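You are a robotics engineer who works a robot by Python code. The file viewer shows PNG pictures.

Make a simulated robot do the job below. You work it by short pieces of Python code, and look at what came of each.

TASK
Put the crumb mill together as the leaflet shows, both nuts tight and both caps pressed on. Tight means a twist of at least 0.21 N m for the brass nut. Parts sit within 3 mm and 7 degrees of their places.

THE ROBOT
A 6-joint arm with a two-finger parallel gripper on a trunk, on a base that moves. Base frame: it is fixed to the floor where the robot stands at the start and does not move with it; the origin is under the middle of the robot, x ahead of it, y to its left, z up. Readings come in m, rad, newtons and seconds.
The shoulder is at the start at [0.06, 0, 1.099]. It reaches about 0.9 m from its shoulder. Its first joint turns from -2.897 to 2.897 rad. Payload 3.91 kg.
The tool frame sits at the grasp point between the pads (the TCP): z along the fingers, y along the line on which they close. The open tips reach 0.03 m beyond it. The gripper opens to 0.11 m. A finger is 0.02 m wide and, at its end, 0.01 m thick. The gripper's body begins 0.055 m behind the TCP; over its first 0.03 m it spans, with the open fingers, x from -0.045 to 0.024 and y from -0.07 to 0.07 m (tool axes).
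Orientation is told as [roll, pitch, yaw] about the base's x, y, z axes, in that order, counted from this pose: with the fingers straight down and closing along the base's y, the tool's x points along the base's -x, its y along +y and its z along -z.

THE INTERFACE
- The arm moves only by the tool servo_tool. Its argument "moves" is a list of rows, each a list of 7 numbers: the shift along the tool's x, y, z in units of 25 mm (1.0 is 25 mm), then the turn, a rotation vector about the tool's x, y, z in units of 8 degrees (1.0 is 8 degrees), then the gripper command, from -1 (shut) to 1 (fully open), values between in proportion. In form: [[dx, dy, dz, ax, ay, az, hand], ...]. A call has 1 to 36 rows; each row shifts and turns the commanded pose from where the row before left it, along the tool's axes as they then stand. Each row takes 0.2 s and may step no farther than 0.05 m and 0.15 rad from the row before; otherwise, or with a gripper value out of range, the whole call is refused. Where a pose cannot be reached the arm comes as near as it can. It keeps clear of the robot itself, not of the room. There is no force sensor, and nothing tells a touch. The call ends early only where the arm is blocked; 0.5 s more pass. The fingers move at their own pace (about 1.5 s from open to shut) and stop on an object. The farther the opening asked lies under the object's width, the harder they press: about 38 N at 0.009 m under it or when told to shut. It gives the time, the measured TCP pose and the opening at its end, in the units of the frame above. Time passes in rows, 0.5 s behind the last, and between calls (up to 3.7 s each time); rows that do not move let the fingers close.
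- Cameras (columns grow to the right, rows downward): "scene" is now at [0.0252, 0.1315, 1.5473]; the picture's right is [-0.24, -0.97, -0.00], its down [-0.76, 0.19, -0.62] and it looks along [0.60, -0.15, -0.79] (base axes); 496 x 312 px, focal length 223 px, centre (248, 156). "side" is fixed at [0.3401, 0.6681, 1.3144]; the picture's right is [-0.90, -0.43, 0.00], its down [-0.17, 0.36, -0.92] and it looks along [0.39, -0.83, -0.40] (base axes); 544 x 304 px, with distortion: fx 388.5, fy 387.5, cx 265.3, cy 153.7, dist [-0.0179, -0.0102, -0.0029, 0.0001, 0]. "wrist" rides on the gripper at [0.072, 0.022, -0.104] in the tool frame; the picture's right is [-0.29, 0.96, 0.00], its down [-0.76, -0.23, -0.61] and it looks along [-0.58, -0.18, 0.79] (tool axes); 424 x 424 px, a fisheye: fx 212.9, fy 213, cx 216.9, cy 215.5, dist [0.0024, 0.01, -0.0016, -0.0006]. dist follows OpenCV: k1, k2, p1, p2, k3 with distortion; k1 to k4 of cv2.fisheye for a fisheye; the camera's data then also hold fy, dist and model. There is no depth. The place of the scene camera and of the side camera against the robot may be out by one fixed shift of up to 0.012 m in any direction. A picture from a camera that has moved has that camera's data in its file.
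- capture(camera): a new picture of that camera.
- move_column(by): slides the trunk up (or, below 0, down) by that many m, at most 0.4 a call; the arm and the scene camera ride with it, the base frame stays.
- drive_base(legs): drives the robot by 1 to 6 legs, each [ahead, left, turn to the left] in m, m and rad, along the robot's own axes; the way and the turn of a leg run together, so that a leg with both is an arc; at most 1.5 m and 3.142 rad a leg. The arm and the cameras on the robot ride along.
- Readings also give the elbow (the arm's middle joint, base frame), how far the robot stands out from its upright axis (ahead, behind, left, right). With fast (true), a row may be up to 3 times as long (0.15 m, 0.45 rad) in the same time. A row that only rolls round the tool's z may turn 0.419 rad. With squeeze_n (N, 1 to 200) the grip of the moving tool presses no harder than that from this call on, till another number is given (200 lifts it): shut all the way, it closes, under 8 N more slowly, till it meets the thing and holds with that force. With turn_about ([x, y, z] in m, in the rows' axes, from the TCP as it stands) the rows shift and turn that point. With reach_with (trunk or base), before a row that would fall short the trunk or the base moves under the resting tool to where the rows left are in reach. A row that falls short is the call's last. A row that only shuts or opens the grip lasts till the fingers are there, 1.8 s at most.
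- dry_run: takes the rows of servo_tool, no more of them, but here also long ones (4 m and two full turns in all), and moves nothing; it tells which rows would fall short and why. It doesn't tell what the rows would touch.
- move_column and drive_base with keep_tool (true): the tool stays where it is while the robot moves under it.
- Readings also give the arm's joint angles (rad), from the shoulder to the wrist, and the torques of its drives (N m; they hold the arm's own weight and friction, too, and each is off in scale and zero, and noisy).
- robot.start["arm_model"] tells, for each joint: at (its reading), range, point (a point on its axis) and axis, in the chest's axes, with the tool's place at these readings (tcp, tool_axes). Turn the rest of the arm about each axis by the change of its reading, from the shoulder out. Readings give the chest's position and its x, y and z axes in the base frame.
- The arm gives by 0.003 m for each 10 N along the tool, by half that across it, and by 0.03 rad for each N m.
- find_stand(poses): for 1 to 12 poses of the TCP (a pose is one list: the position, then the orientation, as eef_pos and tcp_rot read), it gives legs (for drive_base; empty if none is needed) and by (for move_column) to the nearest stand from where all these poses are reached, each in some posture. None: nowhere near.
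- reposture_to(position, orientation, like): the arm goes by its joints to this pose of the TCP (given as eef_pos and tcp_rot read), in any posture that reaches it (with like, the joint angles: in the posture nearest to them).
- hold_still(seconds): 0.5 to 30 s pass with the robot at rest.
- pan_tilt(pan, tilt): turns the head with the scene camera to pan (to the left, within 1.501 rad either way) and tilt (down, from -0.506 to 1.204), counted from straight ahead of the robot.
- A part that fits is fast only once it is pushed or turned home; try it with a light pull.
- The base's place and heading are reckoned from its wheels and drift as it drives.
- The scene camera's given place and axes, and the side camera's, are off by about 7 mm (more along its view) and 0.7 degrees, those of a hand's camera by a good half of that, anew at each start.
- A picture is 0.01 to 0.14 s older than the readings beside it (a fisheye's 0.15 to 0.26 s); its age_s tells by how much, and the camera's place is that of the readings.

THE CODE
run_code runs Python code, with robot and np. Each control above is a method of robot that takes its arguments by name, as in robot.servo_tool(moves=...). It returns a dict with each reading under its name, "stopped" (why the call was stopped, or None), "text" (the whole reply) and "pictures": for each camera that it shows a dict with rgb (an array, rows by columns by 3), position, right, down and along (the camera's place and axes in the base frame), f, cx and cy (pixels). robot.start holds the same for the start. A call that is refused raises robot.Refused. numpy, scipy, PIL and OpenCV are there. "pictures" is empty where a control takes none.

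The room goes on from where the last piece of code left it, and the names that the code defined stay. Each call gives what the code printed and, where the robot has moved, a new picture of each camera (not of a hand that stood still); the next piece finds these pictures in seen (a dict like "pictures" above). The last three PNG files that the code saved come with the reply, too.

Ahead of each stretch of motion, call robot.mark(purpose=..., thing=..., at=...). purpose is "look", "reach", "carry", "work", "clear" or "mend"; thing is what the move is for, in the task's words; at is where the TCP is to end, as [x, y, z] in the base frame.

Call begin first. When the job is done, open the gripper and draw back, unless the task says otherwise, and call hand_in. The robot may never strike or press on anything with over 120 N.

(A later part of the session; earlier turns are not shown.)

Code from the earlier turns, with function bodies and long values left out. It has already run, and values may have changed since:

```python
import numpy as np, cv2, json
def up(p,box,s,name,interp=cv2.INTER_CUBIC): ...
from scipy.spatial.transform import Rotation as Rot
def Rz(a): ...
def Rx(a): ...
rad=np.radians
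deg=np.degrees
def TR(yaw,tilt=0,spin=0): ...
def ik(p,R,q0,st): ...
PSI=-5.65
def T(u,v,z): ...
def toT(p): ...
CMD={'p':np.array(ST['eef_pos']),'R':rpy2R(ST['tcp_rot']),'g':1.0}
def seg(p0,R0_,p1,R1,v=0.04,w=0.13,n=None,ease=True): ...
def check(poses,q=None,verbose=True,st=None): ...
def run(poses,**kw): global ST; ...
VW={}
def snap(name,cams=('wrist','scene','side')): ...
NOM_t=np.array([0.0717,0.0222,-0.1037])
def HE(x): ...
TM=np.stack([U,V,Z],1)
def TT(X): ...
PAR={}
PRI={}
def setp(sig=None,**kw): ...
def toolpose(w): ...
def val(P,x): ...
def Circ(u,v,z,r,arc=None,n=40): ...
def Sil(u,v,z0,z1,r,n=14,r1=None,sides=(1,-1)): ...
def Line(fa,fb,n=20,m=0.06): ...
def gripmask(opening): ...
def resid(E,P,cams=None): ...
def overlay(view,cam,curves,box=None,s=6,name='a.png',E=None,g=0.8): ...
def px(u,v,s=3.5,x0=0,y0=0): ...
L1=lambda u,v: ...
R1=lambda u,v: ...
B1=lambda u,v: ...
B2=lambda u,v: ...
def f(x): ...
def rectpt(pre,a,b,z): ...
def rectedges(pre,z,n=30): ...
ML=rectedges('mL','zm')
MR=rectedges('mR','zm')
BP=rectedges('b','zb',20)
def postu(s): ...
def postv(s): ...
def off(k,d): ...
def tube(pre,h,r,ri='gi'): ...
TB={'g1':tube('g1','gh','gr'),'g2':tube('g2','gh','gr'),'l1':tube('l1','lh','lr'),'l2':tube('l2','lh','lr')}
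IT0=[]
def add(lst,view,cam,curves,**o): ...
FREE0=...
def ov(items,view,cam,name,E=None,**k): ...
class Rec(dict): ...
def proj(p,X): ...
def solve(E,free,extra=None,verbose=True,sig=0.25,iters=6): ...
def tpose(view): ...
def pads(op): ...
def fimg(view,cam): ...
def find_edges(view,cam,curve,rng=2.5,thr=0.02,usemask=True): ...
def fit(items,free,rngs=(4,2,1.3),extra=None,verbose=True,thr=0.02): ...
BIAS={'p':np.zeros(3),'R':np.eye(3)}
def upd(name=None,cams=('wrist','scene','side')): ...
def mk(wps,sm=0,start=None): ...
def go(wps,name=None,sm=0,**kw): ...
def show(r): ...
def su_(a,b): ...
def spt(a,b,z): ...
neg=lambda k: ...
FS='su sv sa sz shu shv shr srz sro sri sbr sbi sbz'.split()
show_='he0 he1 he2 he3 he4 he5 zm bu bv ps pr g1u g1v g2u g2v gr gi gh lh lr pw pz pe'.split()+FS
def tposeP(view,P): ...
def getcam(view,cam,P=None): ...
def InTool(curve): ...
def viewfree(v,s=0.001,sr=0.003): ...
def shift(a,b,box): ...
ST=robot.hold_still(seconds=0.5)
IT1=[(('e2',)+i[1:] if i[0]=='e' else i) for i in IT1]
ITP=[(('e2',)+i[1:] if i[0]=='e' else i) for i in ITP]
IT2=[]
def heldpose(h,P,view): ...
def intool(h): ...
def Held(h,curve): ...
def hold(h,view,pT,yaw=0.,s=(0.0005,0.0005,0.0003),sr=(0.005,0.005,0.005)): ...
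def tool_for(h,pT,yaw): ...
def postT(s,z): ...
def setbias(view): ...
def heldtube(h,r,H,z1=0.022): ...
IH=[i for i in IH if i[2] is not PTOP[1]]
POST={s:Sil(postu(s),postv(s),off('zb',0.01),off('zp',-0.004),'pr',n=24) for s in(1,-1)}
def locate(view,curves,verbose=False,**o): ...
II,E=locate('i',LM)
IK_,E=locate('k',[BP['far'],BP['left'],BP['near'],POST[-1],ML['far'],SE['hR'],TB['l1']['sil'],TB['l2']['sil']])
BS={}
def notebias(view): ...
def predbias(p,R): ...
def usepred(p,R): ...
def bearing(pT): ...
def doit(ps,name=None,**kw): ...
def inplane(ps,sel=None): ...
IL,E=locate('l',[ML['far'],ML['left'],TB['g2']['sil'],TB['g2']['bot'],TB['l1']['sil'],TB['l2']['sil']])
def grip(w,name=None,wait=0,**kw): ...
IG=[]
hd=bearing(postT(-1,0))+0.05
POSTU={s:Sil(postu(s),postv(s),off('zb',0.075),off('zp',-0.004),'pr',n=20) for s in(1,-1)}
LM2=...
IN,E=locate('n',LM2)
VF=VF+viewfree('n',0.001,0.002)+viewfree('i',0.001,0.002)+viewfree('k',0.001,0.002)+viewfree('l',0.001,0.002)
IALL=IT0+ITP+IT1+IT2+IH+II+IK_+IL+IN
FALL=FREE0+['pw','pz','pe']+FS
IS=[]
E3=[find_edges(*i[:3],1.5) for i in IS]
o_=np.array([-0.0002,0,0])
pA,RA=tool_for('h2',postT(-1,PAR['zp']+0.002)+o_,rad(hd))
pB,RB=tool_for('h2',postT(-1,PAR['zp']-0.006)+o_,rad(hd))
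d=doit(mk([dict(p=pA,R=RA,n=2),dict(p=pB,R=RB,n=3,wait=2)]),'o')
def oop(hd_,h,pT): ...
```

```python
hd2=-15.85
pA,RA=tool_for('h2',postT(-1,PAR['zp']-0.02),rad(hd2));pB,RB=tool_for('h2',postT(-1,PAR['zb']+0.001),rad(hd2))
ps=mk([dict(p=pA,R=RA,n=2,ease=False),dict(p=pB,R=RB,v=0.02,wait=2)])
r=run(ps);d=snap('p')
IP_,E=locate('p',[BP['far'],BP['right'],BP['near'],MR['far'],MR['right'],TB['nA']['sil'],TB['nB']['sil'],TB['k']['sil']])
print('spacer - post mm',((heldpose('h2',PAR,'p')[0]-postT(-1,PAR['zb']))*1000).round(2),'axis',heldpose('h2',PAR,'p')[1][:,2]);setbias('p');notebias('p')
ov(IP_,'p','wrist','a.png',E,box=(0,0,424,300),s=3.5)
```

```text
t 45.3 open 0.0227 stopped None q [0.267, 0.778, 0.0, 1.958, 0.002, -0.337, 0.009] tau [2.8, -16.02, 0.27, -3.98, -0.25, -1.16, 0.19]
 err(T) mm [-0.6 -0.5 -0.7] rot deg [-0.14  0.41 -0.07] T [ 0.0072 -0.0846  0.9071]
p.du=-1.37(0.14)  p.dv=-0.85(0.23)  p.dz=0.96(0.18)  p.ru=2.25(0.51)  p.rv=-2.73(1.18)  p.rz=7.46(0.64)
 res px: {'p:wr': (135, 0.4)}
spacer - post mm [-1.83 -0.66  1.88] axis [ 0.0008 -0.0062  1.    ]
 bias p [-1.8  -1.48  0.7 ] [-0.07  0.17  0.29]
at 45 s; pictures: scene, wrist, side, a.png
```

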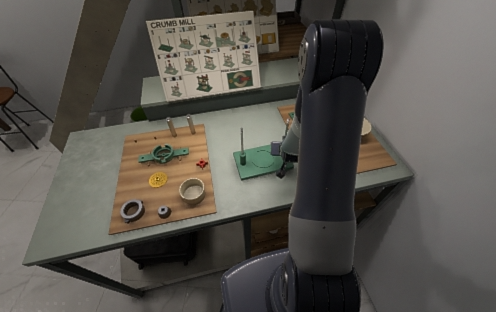

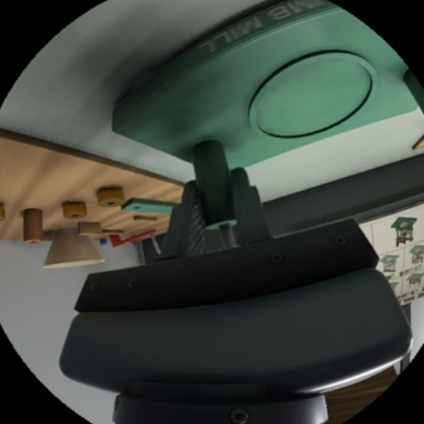

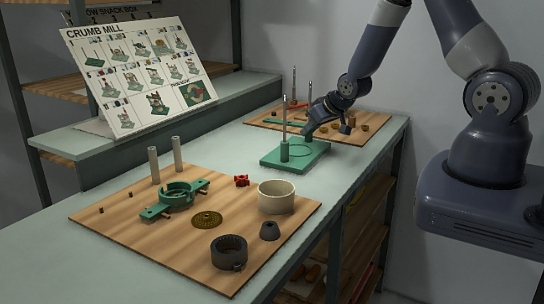

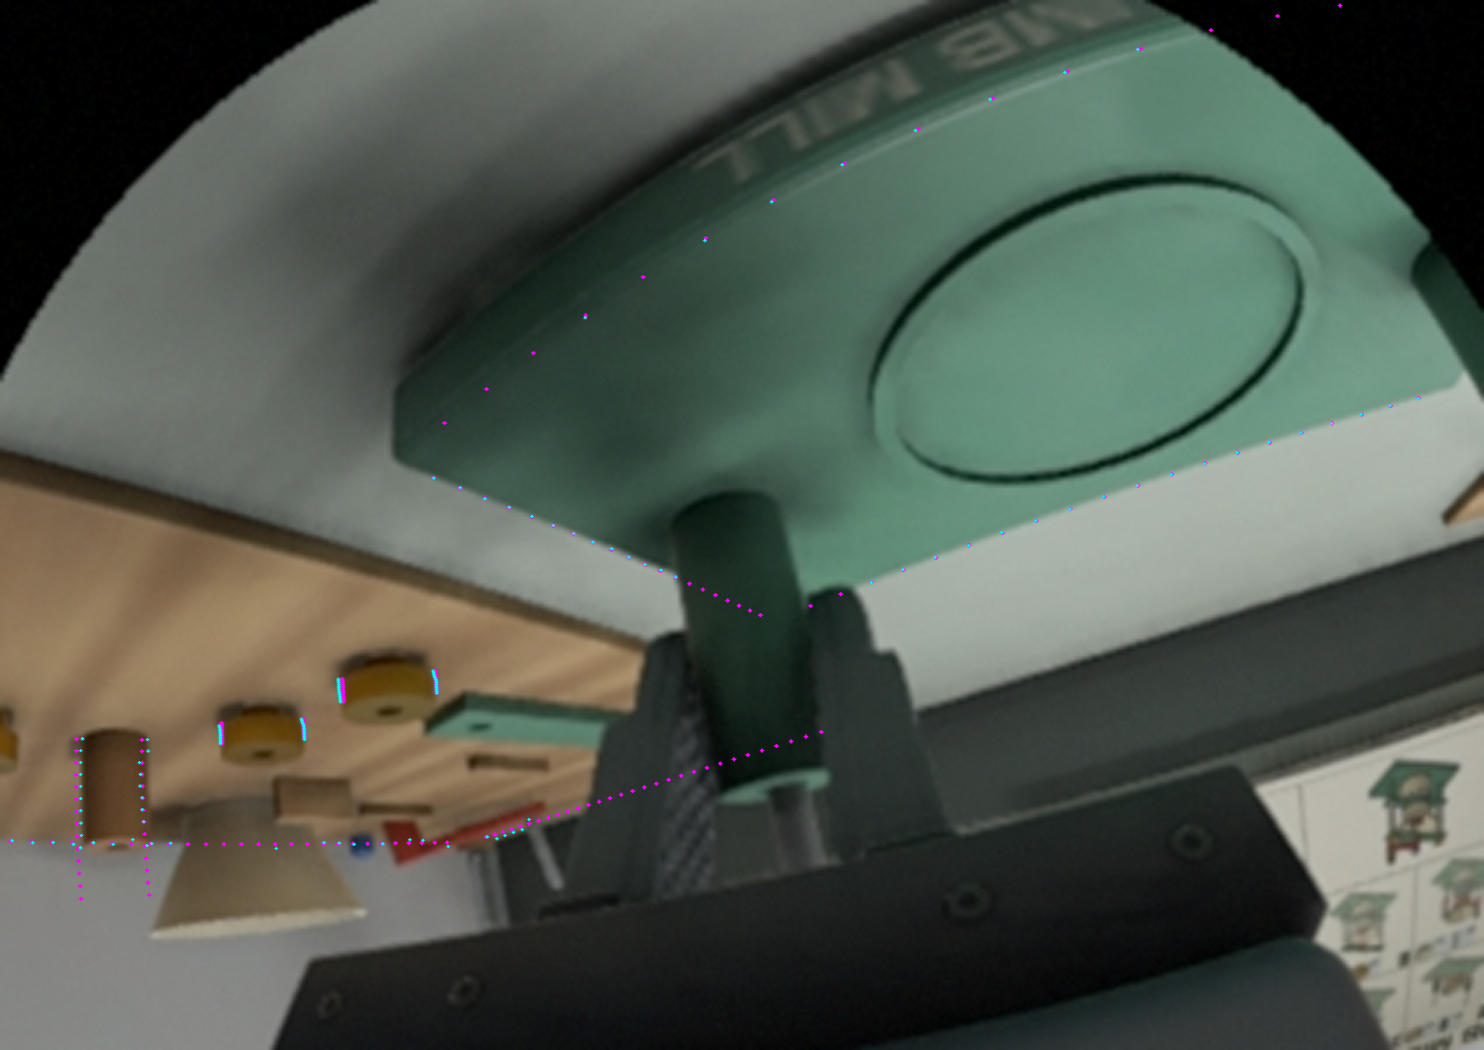

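```python
BS.pop('p')
setp(cu=-0.074,cv=0.269,ch=0.046,cr=0.037,cri=0.034,bro=0.040,bri=0.037,brh=0.002)
CUP=dict(far=Circ('cu','cv',off('zm','ch'),'cr','far'),sil=Sil('cu','cv',off('zm',0.004),off('zm',0.04),'cr'),bot=Circ('cu','cv','zm','cr','near'),ri=Circ('cu','cv',off('zm','ch'),'cri'),ro=Circ('cu','cv',off('zm','ch'),'cr'),rifar=Circ('cu','cv',off('zm','ch'),'cri','far'),rinear=Circ('cu','cv',off('zm','ch'),'cri','near'))
IC=[];add(IC,'s0','side',[CUP['far'],CUP['sil'],CUP['bot']]);add(IC,'s1','scene',[CUP['far'],CUP['sil']])
E=fit(IC,['cu','cv','ch','cr'],rngs=(3,2,1.3));ov(IC,'s0','side','a.png',E)
BR=[Circ('bu','bv',off('zb','brh'),'bro','near'),Circ('bu','bv','zb','bro','near'),Circ('bu','bv',off('zb','brh'),'bri','far'),Circ('bu','bv','zb','bri','far')]
overlay('k','wrist',BR,name='b.png')
def box3(x,y,z):
    c=[np.array([a,b,d]) for a in x for b in y for d in z]
    return [InTool(Line(c[i],c[j],14,0.0)) for i in range(8) for j in range(i) if bin(i^j).count('1')==1]
HB=box3((-0.024,0.024),(-0.07,0.07),(-0.055,-0.115))+box3((-0.048,-0.024),(-0.03,0.03),(-0.075,-0.12))+box3((0.065,0.095),(0.008,0.04),(-0.095,-0.13))
overlay('k','side',HB,box=(270,85,360,165),s=14,name='c.png',g=0.6)
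```

```text
cu=-73.21(0.40)  cv=267.83(0.44)  ch=46.03(0.60)  cr=38.47(0.30)
 res px: {'s0:si': (68, 0.3), 's1:sc': (45, 0.18)}
at 45 s; pictures: a.png, b.png, c.png
```

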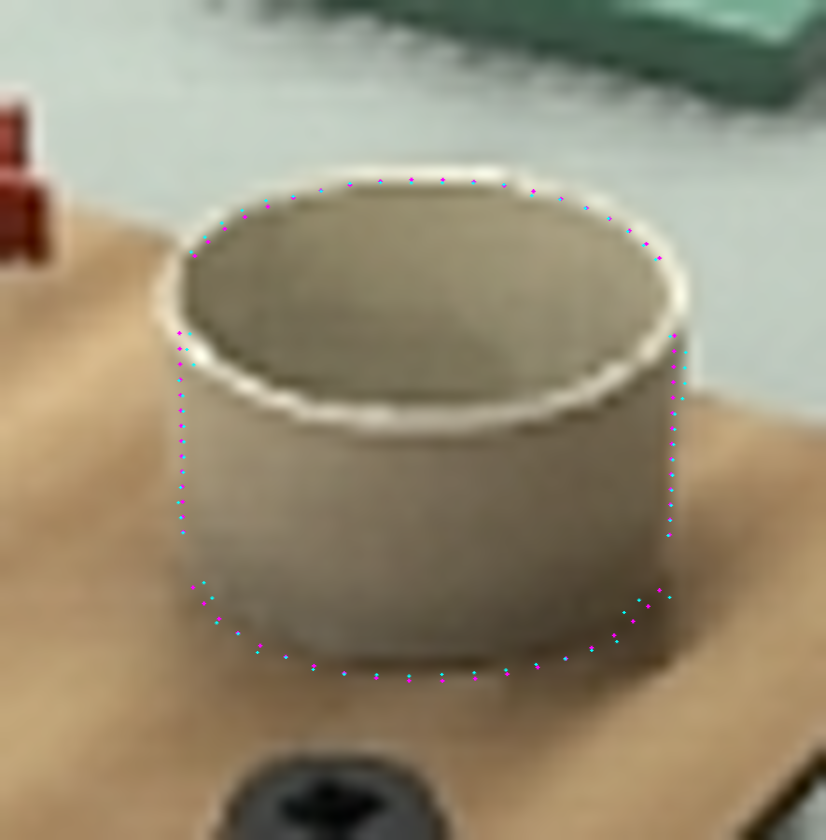

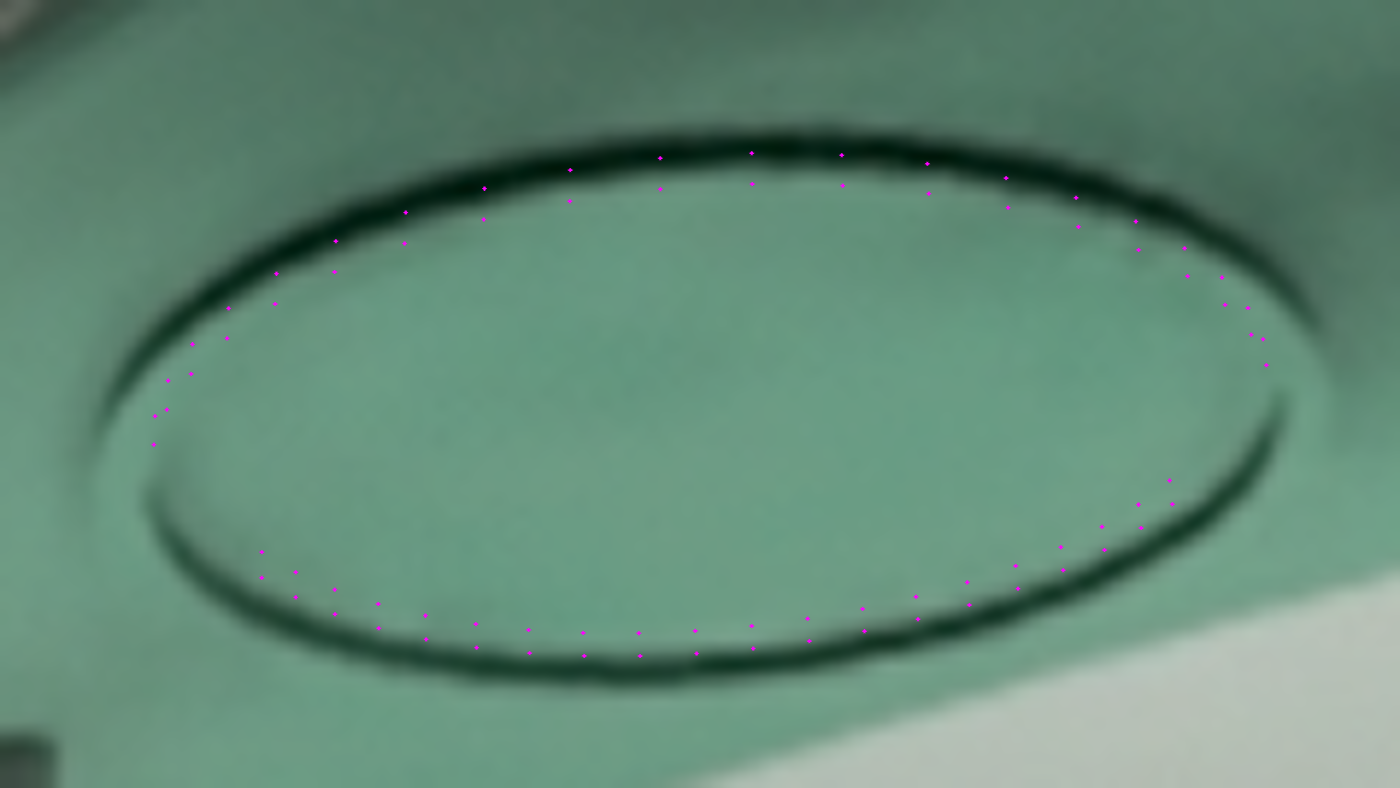

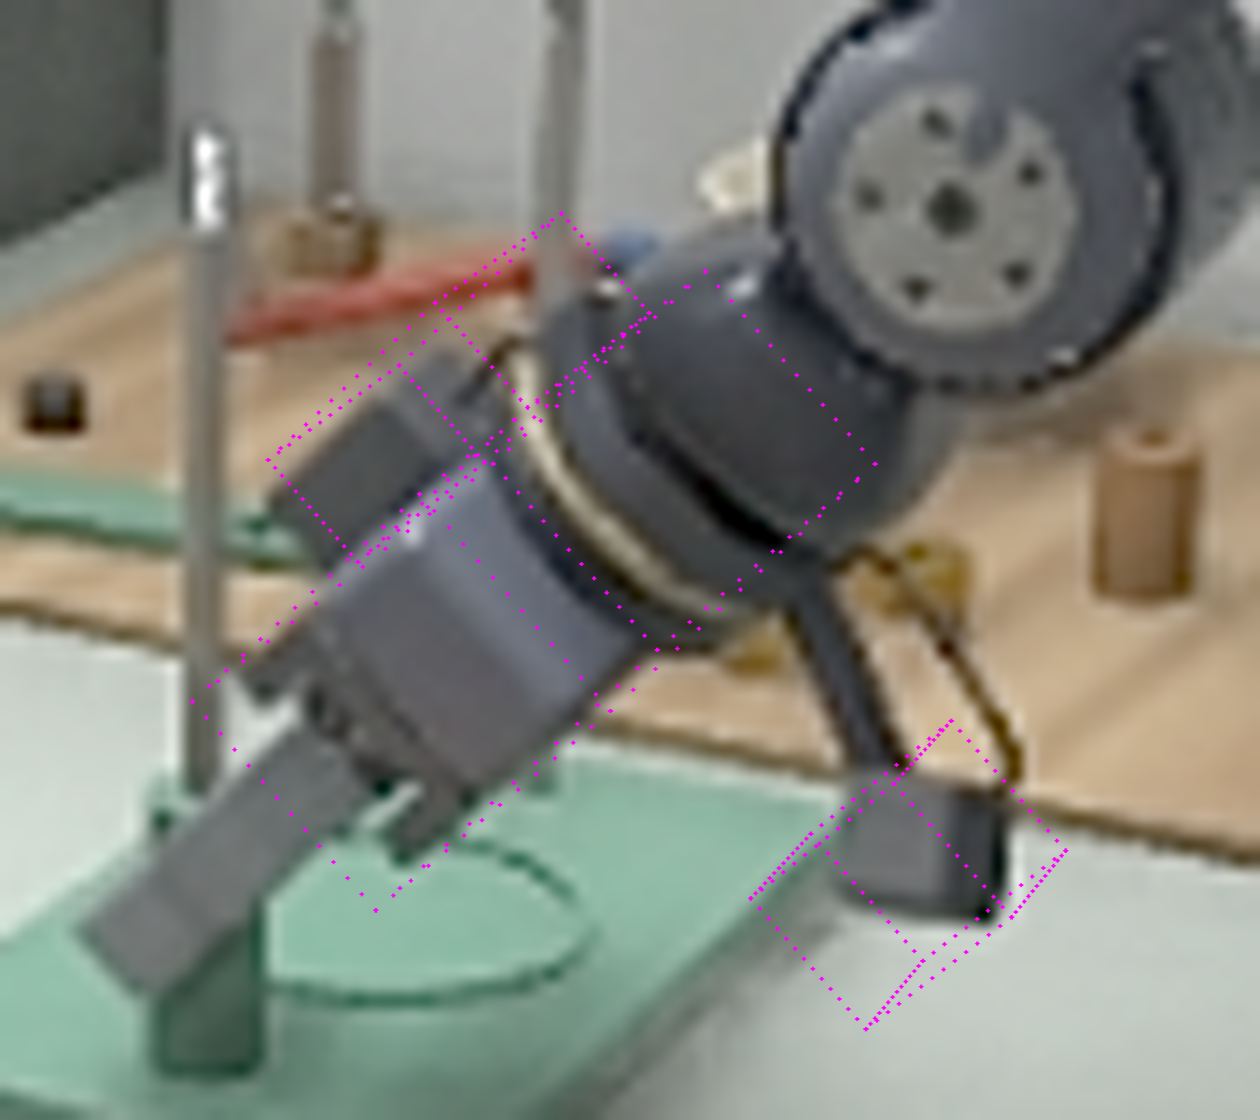

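```python
def boxpts(x,y,z,st=0.006):
    g=[np.linspace(a,b,max(2,int(abs(b-a)/st)+1)) for a,b in(x,y,z)];X=np.stack(np.meshgrid(*g,indexing='ij'),-1)
    m=np.ones(X.shape[:3],bool);m[1:-1,1:-1,1:-1]=False;return X[m]
a_=np.linspace(0,2*np.pi,40,endpoint=False)
HBODY=np.concatenate([boxpts((-0.024,0.024),(-0.07,0.07),(-0.115,-0.055)),boxpts((-0.048,-0.024),(-0.03,0.03),(-0.12,-0.075))]+[np.stack([0.046*np.cos(a_),0.046*np.sin(a_),z+0*a_],1) for z in np.arange(-0.25,-0.11,0.008)])
_R=HE([0]*6)[1];HCAM=np.concatenate([NOM_t+boxpts((-0.015,0.015),(-0.015,0.015),(-0.028,0.001))@_R.T,boxpts((0.04,0.085),(0.008,0.03),(-0.155,-0.12))])
def fingerpts(op):
    h=op/2;P=np.concatenate([boxpts((-.01,.01),(h,h+.0105),(0.008,0.03),0.003),boxpts((-.01,.01),(h,h+.02),(-0.06,0.01),0.004)]);return np.concatenate([P,P*[1,-1,1]])
OB={}
def cylob(n,u,v,r,z1,z0=0.8): OB[n]=('c',u,v,r,z0,z1)
def boxob(n,u,v,a,hu,hv,z1,z0=0.8): OB[n]=('b',u,v,a,hu,hv,z0,z1)
def sd(o,X):
    if o[0]=='c': d=np.stack([np.hypot(X[:,0]-o[1],X[:,1]-o[2])-o[3],np.maximum(X[:,2]-o[5],o[4]-X[:,2])],1)
    else:
        Y=(X-[o[1],o[2],0])@Rz(o[3]);d=np.stack([np.abs(Y[:,0])-o[4],np.abs(Y[:,1])-o[5],np.maximum(X[:,2]-o[7],o[6]-X[:,2])],1)
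    return np.linalg.norm(np.maximum(d,0),axis=1)+np.minimum(d.max(1),0)
def clear(ps,skip=(),held=None,op=None,lim=0.02,sub=2):
    best={};P=[(CMD['p'],CMD['R'],CMD['g'])]+list(ps)
    for i in range(1,len(P)):
        for p,R in seg(P[i-1][0],P[i-1][1],P[i][0],P[i][1],n=sub,ease=False):
            pT=toT(p+BIAS['p']);RT=TM.T@R;o_=op if op is not None else (P[i][2]+1)*0.055
            parts=dict(body=HBODY,cam=HCAM,fing=fingerpts(o_))
            if held is not None: parts['held']=held
            for k,H in parts.items():
                X=pT+H@RT.T
                for n,o in OB.items():
                    if n in skip: continue
                    dmin=sd(o,X).min()
                    if dmin<lim and dmin<best.get((k,n),(9,))[0]: best[(k,n)]=(dmin,i-1)
    print(' clear mm:',{'%s-%s'%k:(round(float(v[0])*1000,1),v[1]) for k,v in sorted(best.items(),key=lambda t:t[1][0])})
def setmill():
    for s,n in((1,'L'),(-1,'R')):
        u,v,_=postT(s,0);cylob('post'+n,u,v,0.004,PAR['zp']);cylob('gsp'+n,u,v,0.012,PAR['zb']+0.056)
    boxob('plate',PAR['bu'],PAR['bv'],PAR['ba'],0.065,0.105,PAR['zb'])
setmill();boxob('table',0.1,0,0,0.31,0.8,PAR['zm']);boxob('shelf',0.6,0,0,0.275,0.6,0.95);boxob('wall',0,-0.75,0,1,0.2,2.0)
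cylob('cup',PAR['cu'],PAR['cv'],0.039,0.894);cylob('ring',-0.089,0.466,0.044,0.88);cylob('cone',-0.1165,0.369,0.022,0.875);cylob('star',0.0477,0.2255,0.022,0.87);cylob('sieve',0.023,0.391,0.034,0.862)
cylob('seat',PAR['su'],PAR['sv'],0.04,PAR['srz']);boxob('seatarm',PAR['su'],PAR['sv'],PAR['sa'],0.016,0.096,PAR['sz'])
for k in('l1','l2'): cylob(k,PAR[k+'u'],PAR[k+'v'],0.01,0.943)
for k in('nA','nB','bu'): cylob(k,PAR[k+'u'],PAR[k+'v'],0.015,0.866)
cylob('knob',-0.04,-0.306,0.013,0.888);cylob('hopper',0.043,-0.405,0.06,0.905);cylob('shaft',0.24,-0.44,0.006,1.0)
def TRq(pT,tilt,spin=0): return TR(PSI+bearing(pT)+0.05,tilt,spin)
YC=55+deg(PAR['ba']);Rv=TR(PSI+YC)
setbias('o')
pA=CMD['p']-0.055*CMD['R'][:,2]+BIAS['p'];B_=np.array([-0.075,-0.04,0.99]);C_=np.array([-0.09,0.10,1.0])
ps=mk([dict(p=pA,w=0.05,v=0.025),dict(p=TT(B_),R=TRq(B_,24),ease=False,w=0.1),dict(p=TT(C_),R=TRq(C_,10,22),ease=False),dict(p=T(PAR['cu'],PAR['cv'],0.955),R=Rv,wait=2)],sm=1)
qs=check(ps);clear(ps)
for (p,R,g),q in zip(ps,qs): print(toT(p).round(3),q.round(2))
```

```text
bias o [-0.13 -0.27  0.25] [-0.44  0.02  0.23]
rows 21 worst ik err 0.0000 q end [-0.54  0.68  0.    1.6   0.01  0.86 -0.45] min [-0.54  0.35  0.    1.6  -0.04 -0.34 -0.45] max [0.27 0.73 0.   2.09 0.05 0.86 0.05] max dq 0.2
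 clear mm: {'fing-gspR': (12.6, 0)}
[-0.004 -0.081  0.921] [ 0.27  0.73  0.    2.   -0.01 -0.34  0.02]
[-0.017 -0.077  0.935] [ 0.27  0.67  0.    2.05 -0.01 -0.32  0.02]
[-0.03  -0.072  0.949] [ 0.26  0.6   0.    2.08 -0.02 -0.26  0.03]
[-0.044 -0.063  0.962] [ 0.25  0.52  0.    2.09 -0.04 -0.1   0.05]
[-0.059 -0.051  0.976] [ 0.23  0.44  0.    2.07  0.05  0.11 -0.04]
[-0.072 -0.038  0.987] [ 0.21  0.38  0.    2.05  0.03  0.27 -0.04]
[-0.077 -0.02   0.991] [ 0.17  0.36  0.    2.04  0.03  0.35 -0.08]
[-0.079  0.     0.993] [ 0.12  0.35  0.    2.04  0.03  0.4  -0.14]
[-0.081  0.02   0.994] [ 0.06  0.35  0.    2.03  0.02  0.45 -0.19]
[-0.083  0.04   0.995] [ 0.01  0.35  0.    2.01  0.02  0.5  -0.24]
[-0.086  0.06   0.997] [-0.05  0.35  0.    1.99  0.02  0.55 -0.29]
[-0.088  0.08   0.998] [-0.1   0.36  0.    1.97  0.01  0.6  -0.34]
[-0.089  0.1    0.998] [-0.16  0.37  0.    1.94  0.01  0.65 -0.38]
[-0.088  0.123  0.994] [-0.22  0.4   0.    1.91  0.    0.68 -0.38]
[-0.085  0.151  0.986] [-0.29  0.45  0.    1.86 -0.    0.7  -0.38]
[-0.081  0.184  0.977] [-0.37  0.51  0.    1.8  -0.    0.74 -0.39]
[-0.078  0.217  0.968] [-0.44  0.57  0.    1.73  0.    0.78 -0.41]
[-0.075  0.246  0.961] [-0.49  0.63  0.    1.66  0.    0.82 -0.43]
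[-0.074  0.263  0.956] [-0.53  0.67  0.    1.61  0.01  0.85 -0.45]
[-0.073  0.268  0.955] [-0.54  0.68  0.    1.6   0.01  0.86 -0.45]
[-0.073  0.268  0.955] [-0.54  0.68  0.    1.6   0.01  0.86 -0.45]
at 45 s; pictures: none, as the robot has not moved
```

```python
robot.mark(purpose='clear',thing='green spacer on the right post',at=list(ps[2][0]))
grip(0.05)
robot.mark(purpose='reach',thing='cup',at=list(T(PAR['cu'],PAR['cv'],0.898)))
d=doit(ps,'q')
up(d['wrist'],(0,0,424,300),3.5,'a.png')
```

```text
t 46.1 open 0.0493 stopped None q [0.267, 0.78, 0.0, 1.958, 0.0, -0.346, 0.01] tau [2.17, -14.58, 0.27, -2.8, -0.32, -1.0, 0.21]
 err(T) mm [-0.4 -0.8 -0.8] rot deg [-0.29  0.04 -0.13] T [ 0.0074 -0.0849  0.907 ]
t 51.1 open 0.1001 stopped None q [-0.531, 0.681, 0.0, 1.602, 0.003, 0.855, -0.452] tau [2.68, -16.02, 0.15, -5.3, -0.34, -0.08, 0.17]
 err(T) mm [ 2.  -3.  -0.8] rot deg [-0.34 -0.08 -0.22] T [-0.071   0.2651  0.9539]
at 51 s; pictures: scene, wrist, side, a.png
```

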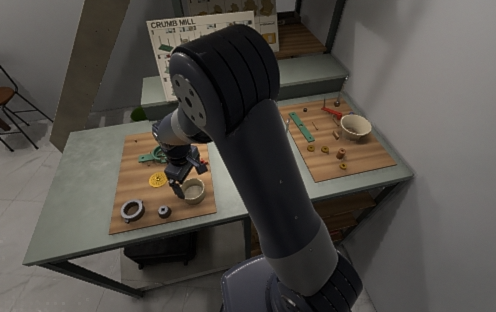

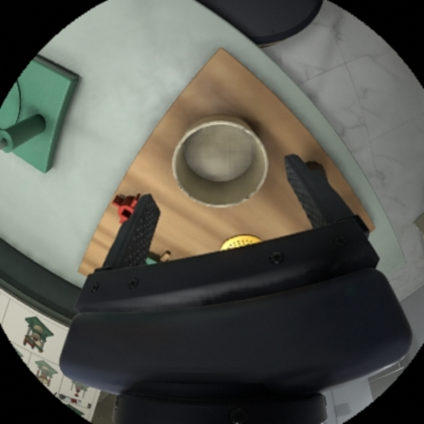

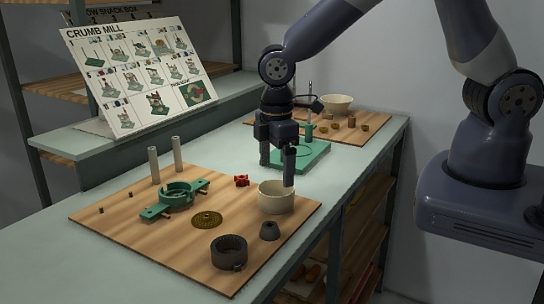

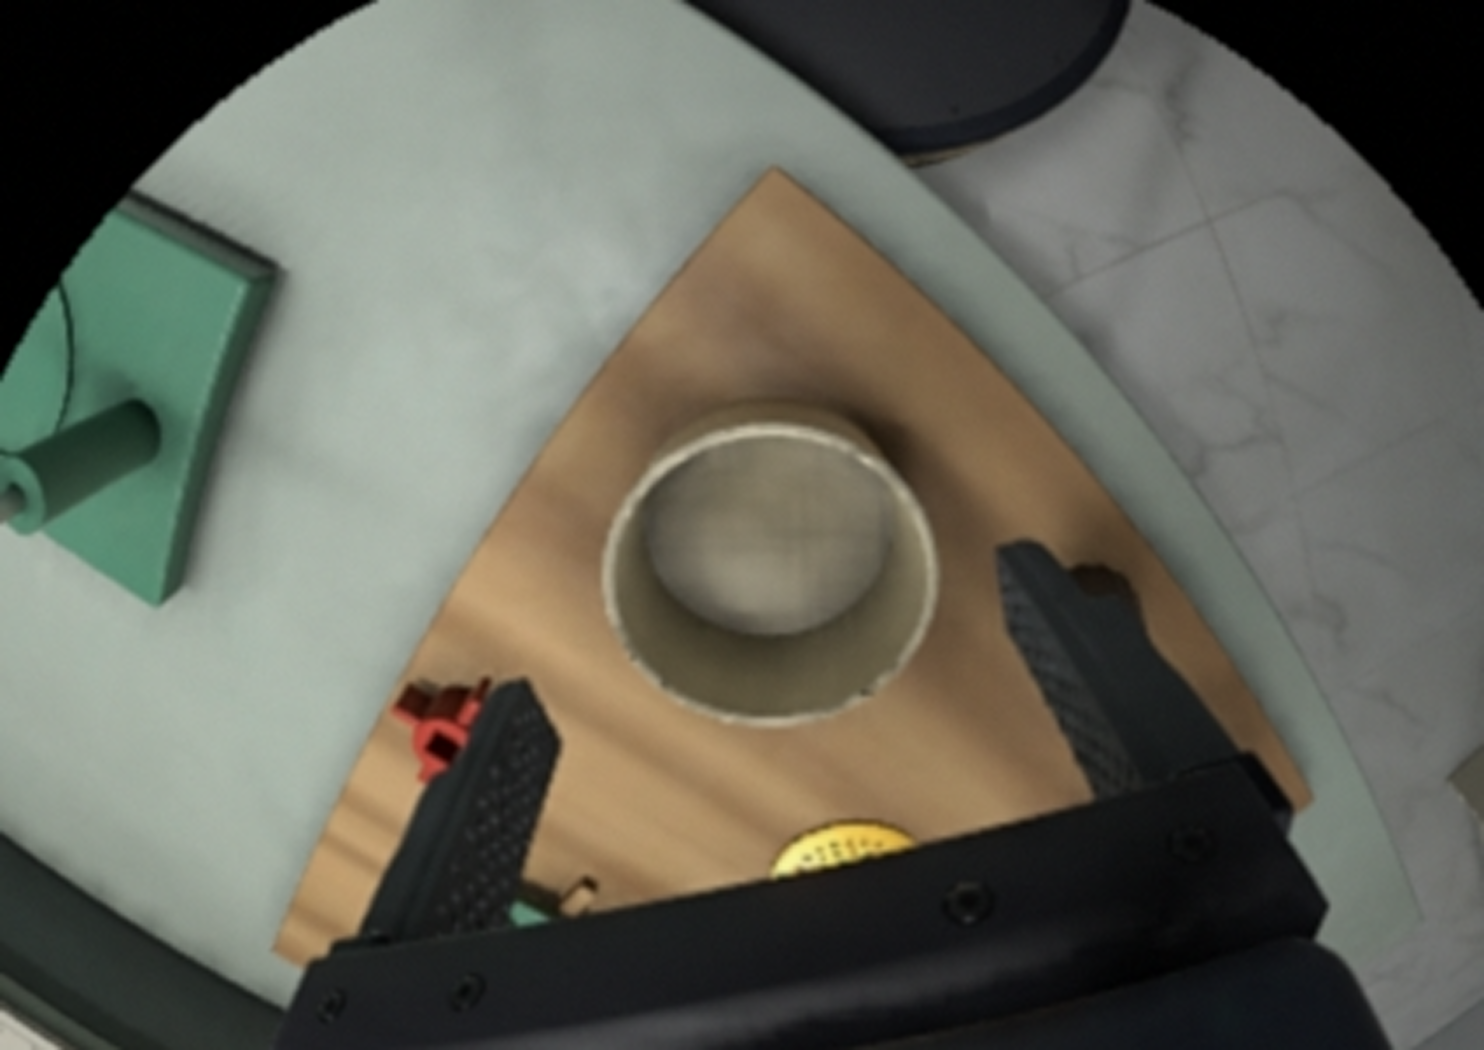

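```python
GS={s:dict(sil=Sil(postu(s),postv(s),off('zb',0.004),off('zb',0.052),'gr'),top=Circ(postu(s),postv(s),lambda P:P['zb']+P['gh'],'gr','near'),bot=Circ(postu(s),postv(s),'zb','gr','near')) for s in(1,-1)}
setp(ch=0.048,cr=0.039,cri=0.0365,cfz=0.003)
CUP['floor']=Circ('cu','cv',off('zm','cfz'),'cri','far')
IQ=[];add(IQ,'q','wrist',[ML['near'],ML['right'],BP['far'],GS[1]['sil'],CUP['ro'],CUP['ri'],CUP['floor'],CUP['bot']])
E=fit(IQ[:4],viewfree('q',0.002,0.003)+['mLu'],rngs=(5,3),verbose=False)
IC=[];add(IC,'s0','side',[CUP['sil'],CUP['bot']]);add(IC,'s1','scene',[CUP['sil']])
E=fit(IQ+IC,['cu','cv','ch','cr','cri','cfz'],rngs=(3,2),verbose=True)
add(ITP,'q','wrist',pads(0.1001),mask=False,w=0.6);add(IQ,'q','wrist',pads(0.1001),mask=False,w=0.6)
VF+=viewfree('q',0.001,0.002);PRI.pop('mLhu')
E=fit(IALL+IQ+IC,FALL+VF+['cu','cv','ch','cr','cri','cfz'],rngs=(2,1.3),verbose=show_[:20]+['zb','ba','cu','cv','ch','cr','cri','cfz']+viewfree('q',0.001,0.002))
ov(IQ,'q','wrist','a.png',E,box=(0,0,424,300),s=3.5);setbias('q');notebias('q')
```

```text
cu=-72.32(0.28)  cv=267.63(0.25)  ch=48.10(0.83)  cr=38.00(0.23)  cri=37.99(0.23)  cfz=0.62(1.10)
 res px: {'q:wr': (205, 0.32), 's0:si': (48, 0.77), 's1:sc': (26, 0.8)}
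he0=1.57(0.68)  he1=0.06(0.18)  he2=-0.73(0.80)  he3=-9.97(0.98)  he4=-1.99(1.14)  he5=5.74(0.66)  zm=847.58(0.90)  bu=15.40(0.77)  bv=-7.27(0.40)  ba=25.81(1.40)  zb=859.15(0.90)  pr=3.96(0.04)  ps=80.14(0.12)  g1u=242.51(0.90)  g1v=482.92(0.52)  g2u=240.49(0.87)  g2v=402.98(0.44)  gh=56.08(0.13)  lh=95.77(0.25)  gr=11.92(0.03)  lr=9.97(0.04)  gi=4.59(0.07)  q.du=0.12(0.59)  q.dv=0.58(0.64)  q.dz=-0.08(0.66)  q.ru=-0.63(1.65)  q.rv=0.67(1.76)  q.rz=1.01(1.20)  cu=-73.05(0.74)  cv=268.53(0.54)  ch=48.27(0.78)  cr=38.14(0.19)  cri=38.11(0.19)  cfz=0.68(0.91)
 res px: {'d:wr': (601, 0.19), 'a:wr': (379, 0.16), 's1:wr': (161, 0.19), 's1:sc': (483, 0.23), 's0:si': (675, 0.21), 'b:wr': (52, 0.2), 'c:wr': (52, 0.17), 'e2:wr': (380, 0.17), 'f:wr': (152, 0.24), 'h:wr': (357, 0.15), 'i:wr': (362, 0.14), 'k:wr': (167, 0.2), 'l:wr': (116, 0.18), 'n:wr': (189, 0.16), 'q:wr': (249, 0.21)}
 bias q [ 0.98 -1.75 -0.24] [-0.23 -0.12 -0.14]
at 51 s; pictures: a.png
```

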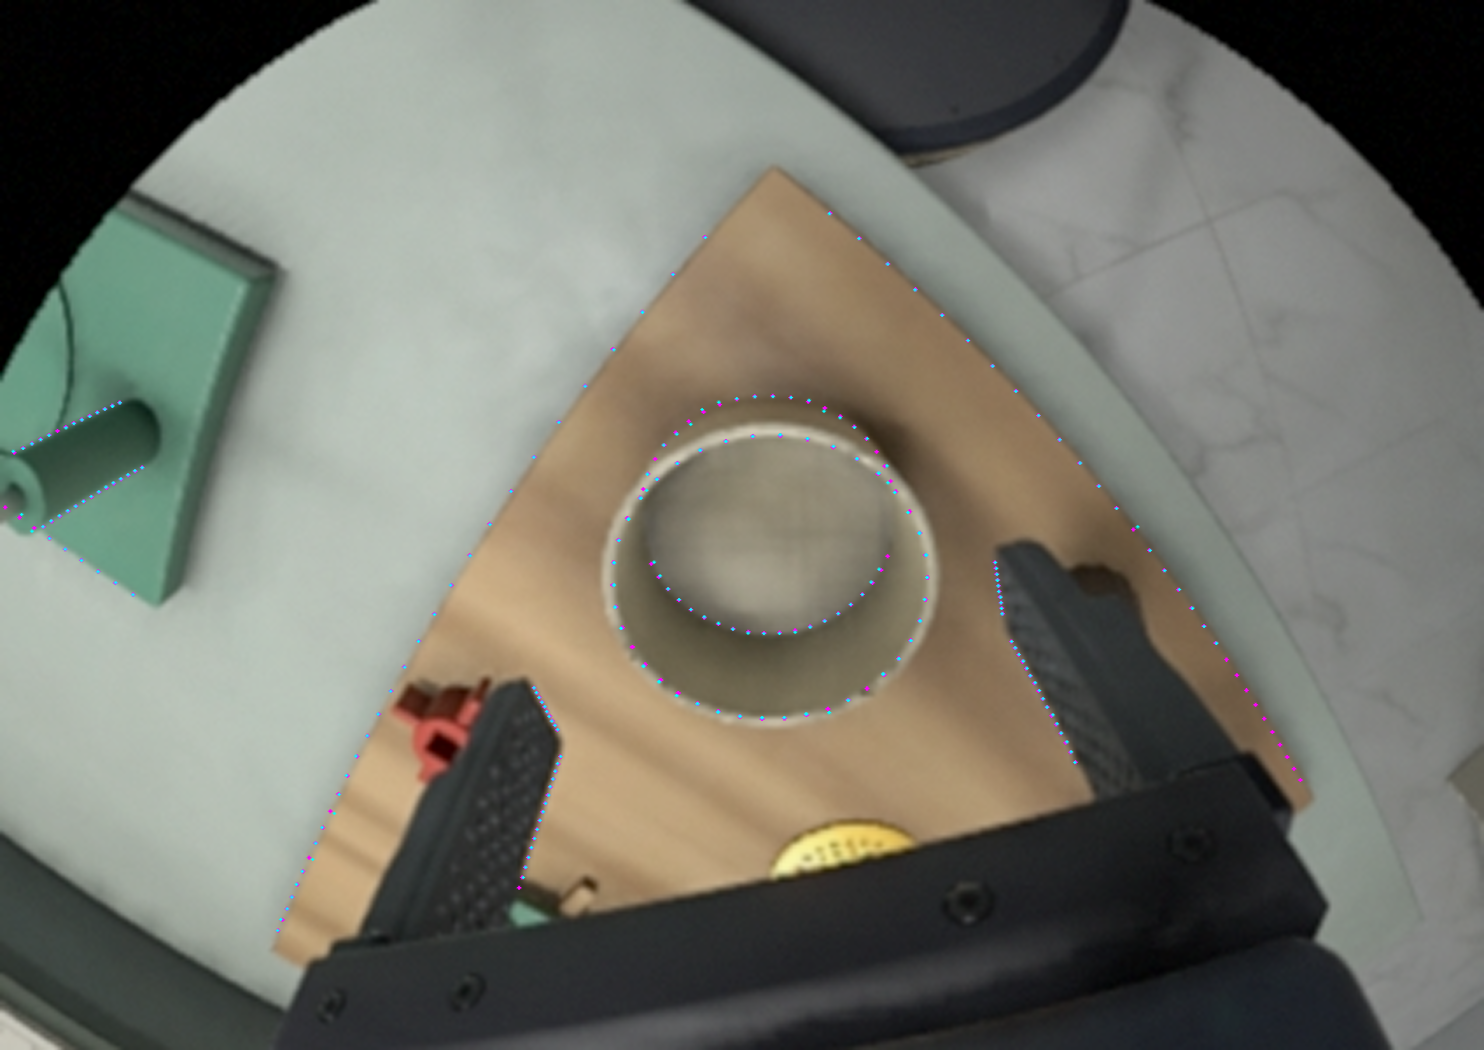

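```python
setp(cro=0.0405);CUP['ro']=Circ('cu','cv',off('zm','ch'),'cro')
ps=mk([dict(p=T(PAR['cu'],PAR['cv'],PAR['zm']+0.05),R=Rv,v=0.022)]);clear(ps)
run(ps);d=grip(0,'r',wait=1,squeeze_n=18)
setp(0.001,cu2=PAR['cu'],cv2=PAR['cv'])
IG=[];add(IG,'r','wrist',[ML['near'],ML['right'],GS[1]['sil'],BP['far']]);add(IG,'r','wrist',[Circ('cu2','cv2',off('zm','ch'),'cri'),Circ('cu2','cv2',off('zm','cfz'),'cri','far')])
E=fit(IG,viewfree('r',0.0015)+['cu2','cv2'],rngs=(4,2,1.3));print(PAR['cu'],PAR['cv'])
HK=hold('hc','r',[PAR['cu2'],PAR['cv2'],PAR['zm']],rad(YC));setbias('r')
ov(IG,'r','wrist','a.png',E,box=(0,0,424,300),s=3.5)
```

```text
clear mm: {'fing-cup': (10.6, 1)}
t 52.4 open 0.1001 stopped None q [-0.539, 0.803, 0.0, 1.614, 0.002, 0.723, -0.452] tau [1.76, -16.45, -0.02, -4.72, -0.41, -0.08, 0.28]
 err(T) mm [-0.6 -1.3 -1.4] rot deg [-0.24 -0.09 -0.08] T [-0.0746  0.269   0.8964]
t 53.9 open 0.0807 stopped None q [-0.538, 0.803, 0.0, 1.613, 0.003, 0.728, -0.456] tau [1.28, -16.33, 0.12, -4.77, -0.38, -0.09, 0.25]
 err(T) mm [ 0.8 -2.6 -1.4] rot deg [-0.25  0.07  0.15] T [-0.0732  0.2677  0.8964]
r.du=0.02(0.16)  r.dv=2.00(0.14)  r.dz=0.26(0.26)  r.ru=-2.33(1.33)  r.rv=1.76(2.00)  r.rz=0.90(0.68)  cu2=-73.60(0.21)  cv2=268.71(0.19)
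 res px: {'r:wr': (93, 0.18)}
-0.07305193322514594 0.26852886209542276
held hc origin in tool [-0.0006 -0.0002  0.0498]
 bias r [ 0.24 -1.84 -0.45] [-0.42  0.23  0.02]
at 54 s; pictures: scene, wrist, side, a.png
```

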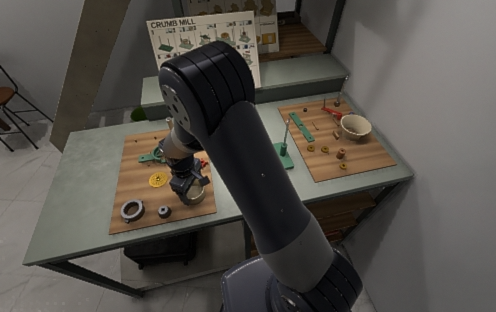

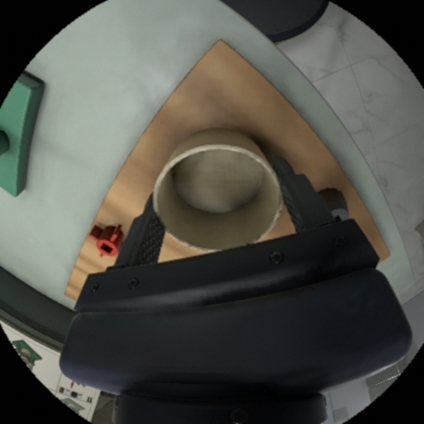

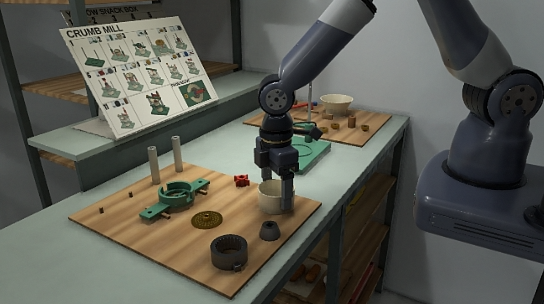

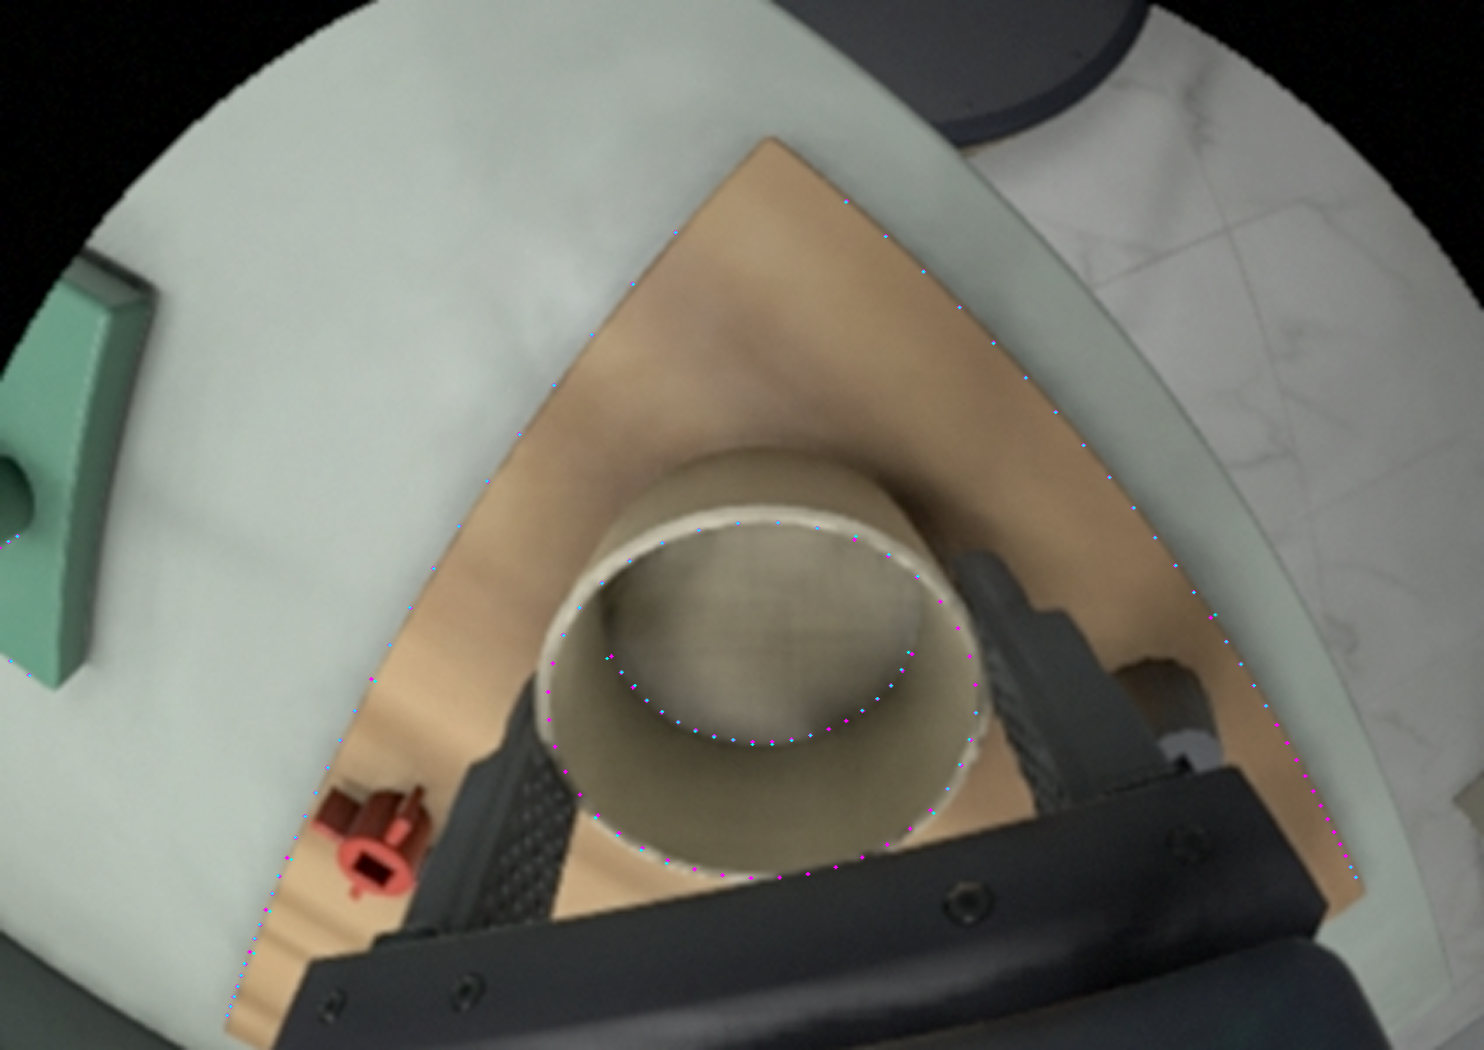

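```python
def heldcyl(h,r,H,r1=None,z0=0):
    po,Ro=intool(h);r1=r1 or r
    X=np.concatenate([np.stack([(r+(r1-r)*t)*np.cos(a_),(r+(r1-r)*t)*np.sin(a_),z0+H*t+0*a_],1) for t in np.linspace(0,1,8)]);return po+X@Ro.T
def ctr(z): return np.array([PAR['bu'],PAR['bv'],z])
def via(h,pts,yaw,last={},v=0.035):
    w_=[tool_for(h,p,rad(y)) for p,y in zip(pts,yaw if np.ndim(yaw) else [yaw]*len(pts))]
    return [dict(p=p,R=R,ease=False,v=v) for p,R in w_[:-1]]+[dict(dict(p=w_[-1][0],R=w_[-1][1],v=0.025,wait=2),**last)]
OB.pop('cup');notebias('r')
BIAS.update(p=TM@np.array([0.0006,-0.0012,-0.0003]),R=Rot.from_rotvec(TM@rad([-0.33,0.05,0])).as_matrix())
ps=mk(via('hc',[[PAR['cu'],PAR['cv']-0.005,0.875],[-0.085,0.15,0.885],[-0.08,0.03,0.885],[-0.04,-0.007,0.88],ctr(PAR['zb']+0.011)],YC),sm=1)
check(ps);clear(ps,held=heldcyl('hc',0.041,0.048),op=0.081)
robot.mark(purpose='carry',thing='cup into its ring on the base',at=list(tool_for('hc',ctr(PAR['zb']),rad(YC))[0]))
```

```text
rows 16 worst ik err 0.0000 q end [ 0.11  0.8   0.    1.5   0.    0.84 -1.1 ] min [-0.52  0.59  0.    1.5   0.    0.7  -1.11] max [ 0.12  0.8   0.    1.85  0.01  0.84 -0.48] max dq 0.08
 clear mm: {'held-table': (10.9, 0), 'held-plate': (11.1, 15), 'body-postR': (18.0, 11), 'body-postL': (19.7, 6)}
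at 54 s; pictures: none, as the robot has not moved
```

```python
d=doit(ps,'s')
LM3=[BP['near'],BP['right'],BP['left'],BP['far'],GS[1]['sil'],GS[-1]['sil'],GS[-1]['bot'],POSTU[1],POSTU[-1],MR['left']]
IS_,E=locate('s',LM3[:-1]);setbias('s');notebias('s')
hc_=[Held('hc',Circ(0,0,'ch','cri')),Held('hc',Circ(0,0,'cfz','cri','far'))]
print('cup - place mm',((heldpose('hc',PAR,'s')[0]-ctr(PAR['zb']))*1000).round(2),'axis',heldpose('hc',PAR,'s')[1][:,2])
setp(bro=0.0435,bri=0.040,brh=0.0025)
overlay('s','wrist',LM3+hc_+BR[:2],box=(0,0,424,300),s=3.5,name='a.png',E=E)
```

```text
t 58.0 open 0.0807 stopped None q [0.106, 0.803, 0.0, 1.503, 0.0, 0.836, -1.096] tau [1.69, -17.67, 0.21, -5.0, -0.42, -0.21, 0.25]
 err(T) mm [-0.3 -2.9 -0. ] rot deg [-0.19 -0.12  0.13] T [ 0.0143 -0.0092  0.9202]
s.du=0.76(0.13)  s.dv=-0.13(0.07)  s.dz=0.99(0.31)  s.ru=2.75(1.02)  s.rv=1.83(1.68)  s.rz=2.88(1.18)
 res px: {'s:wr': (117, 0.5)}
 bias s [ 0.16 -3.62  1.82] [ 0.03 -0.05  0.13]
cup - place mm [-0.36 -2.11 13.12] axis [-0.0017 -0.0063  1.    ]
at 58 s; pictures: scene, wrist, side, a.png
```

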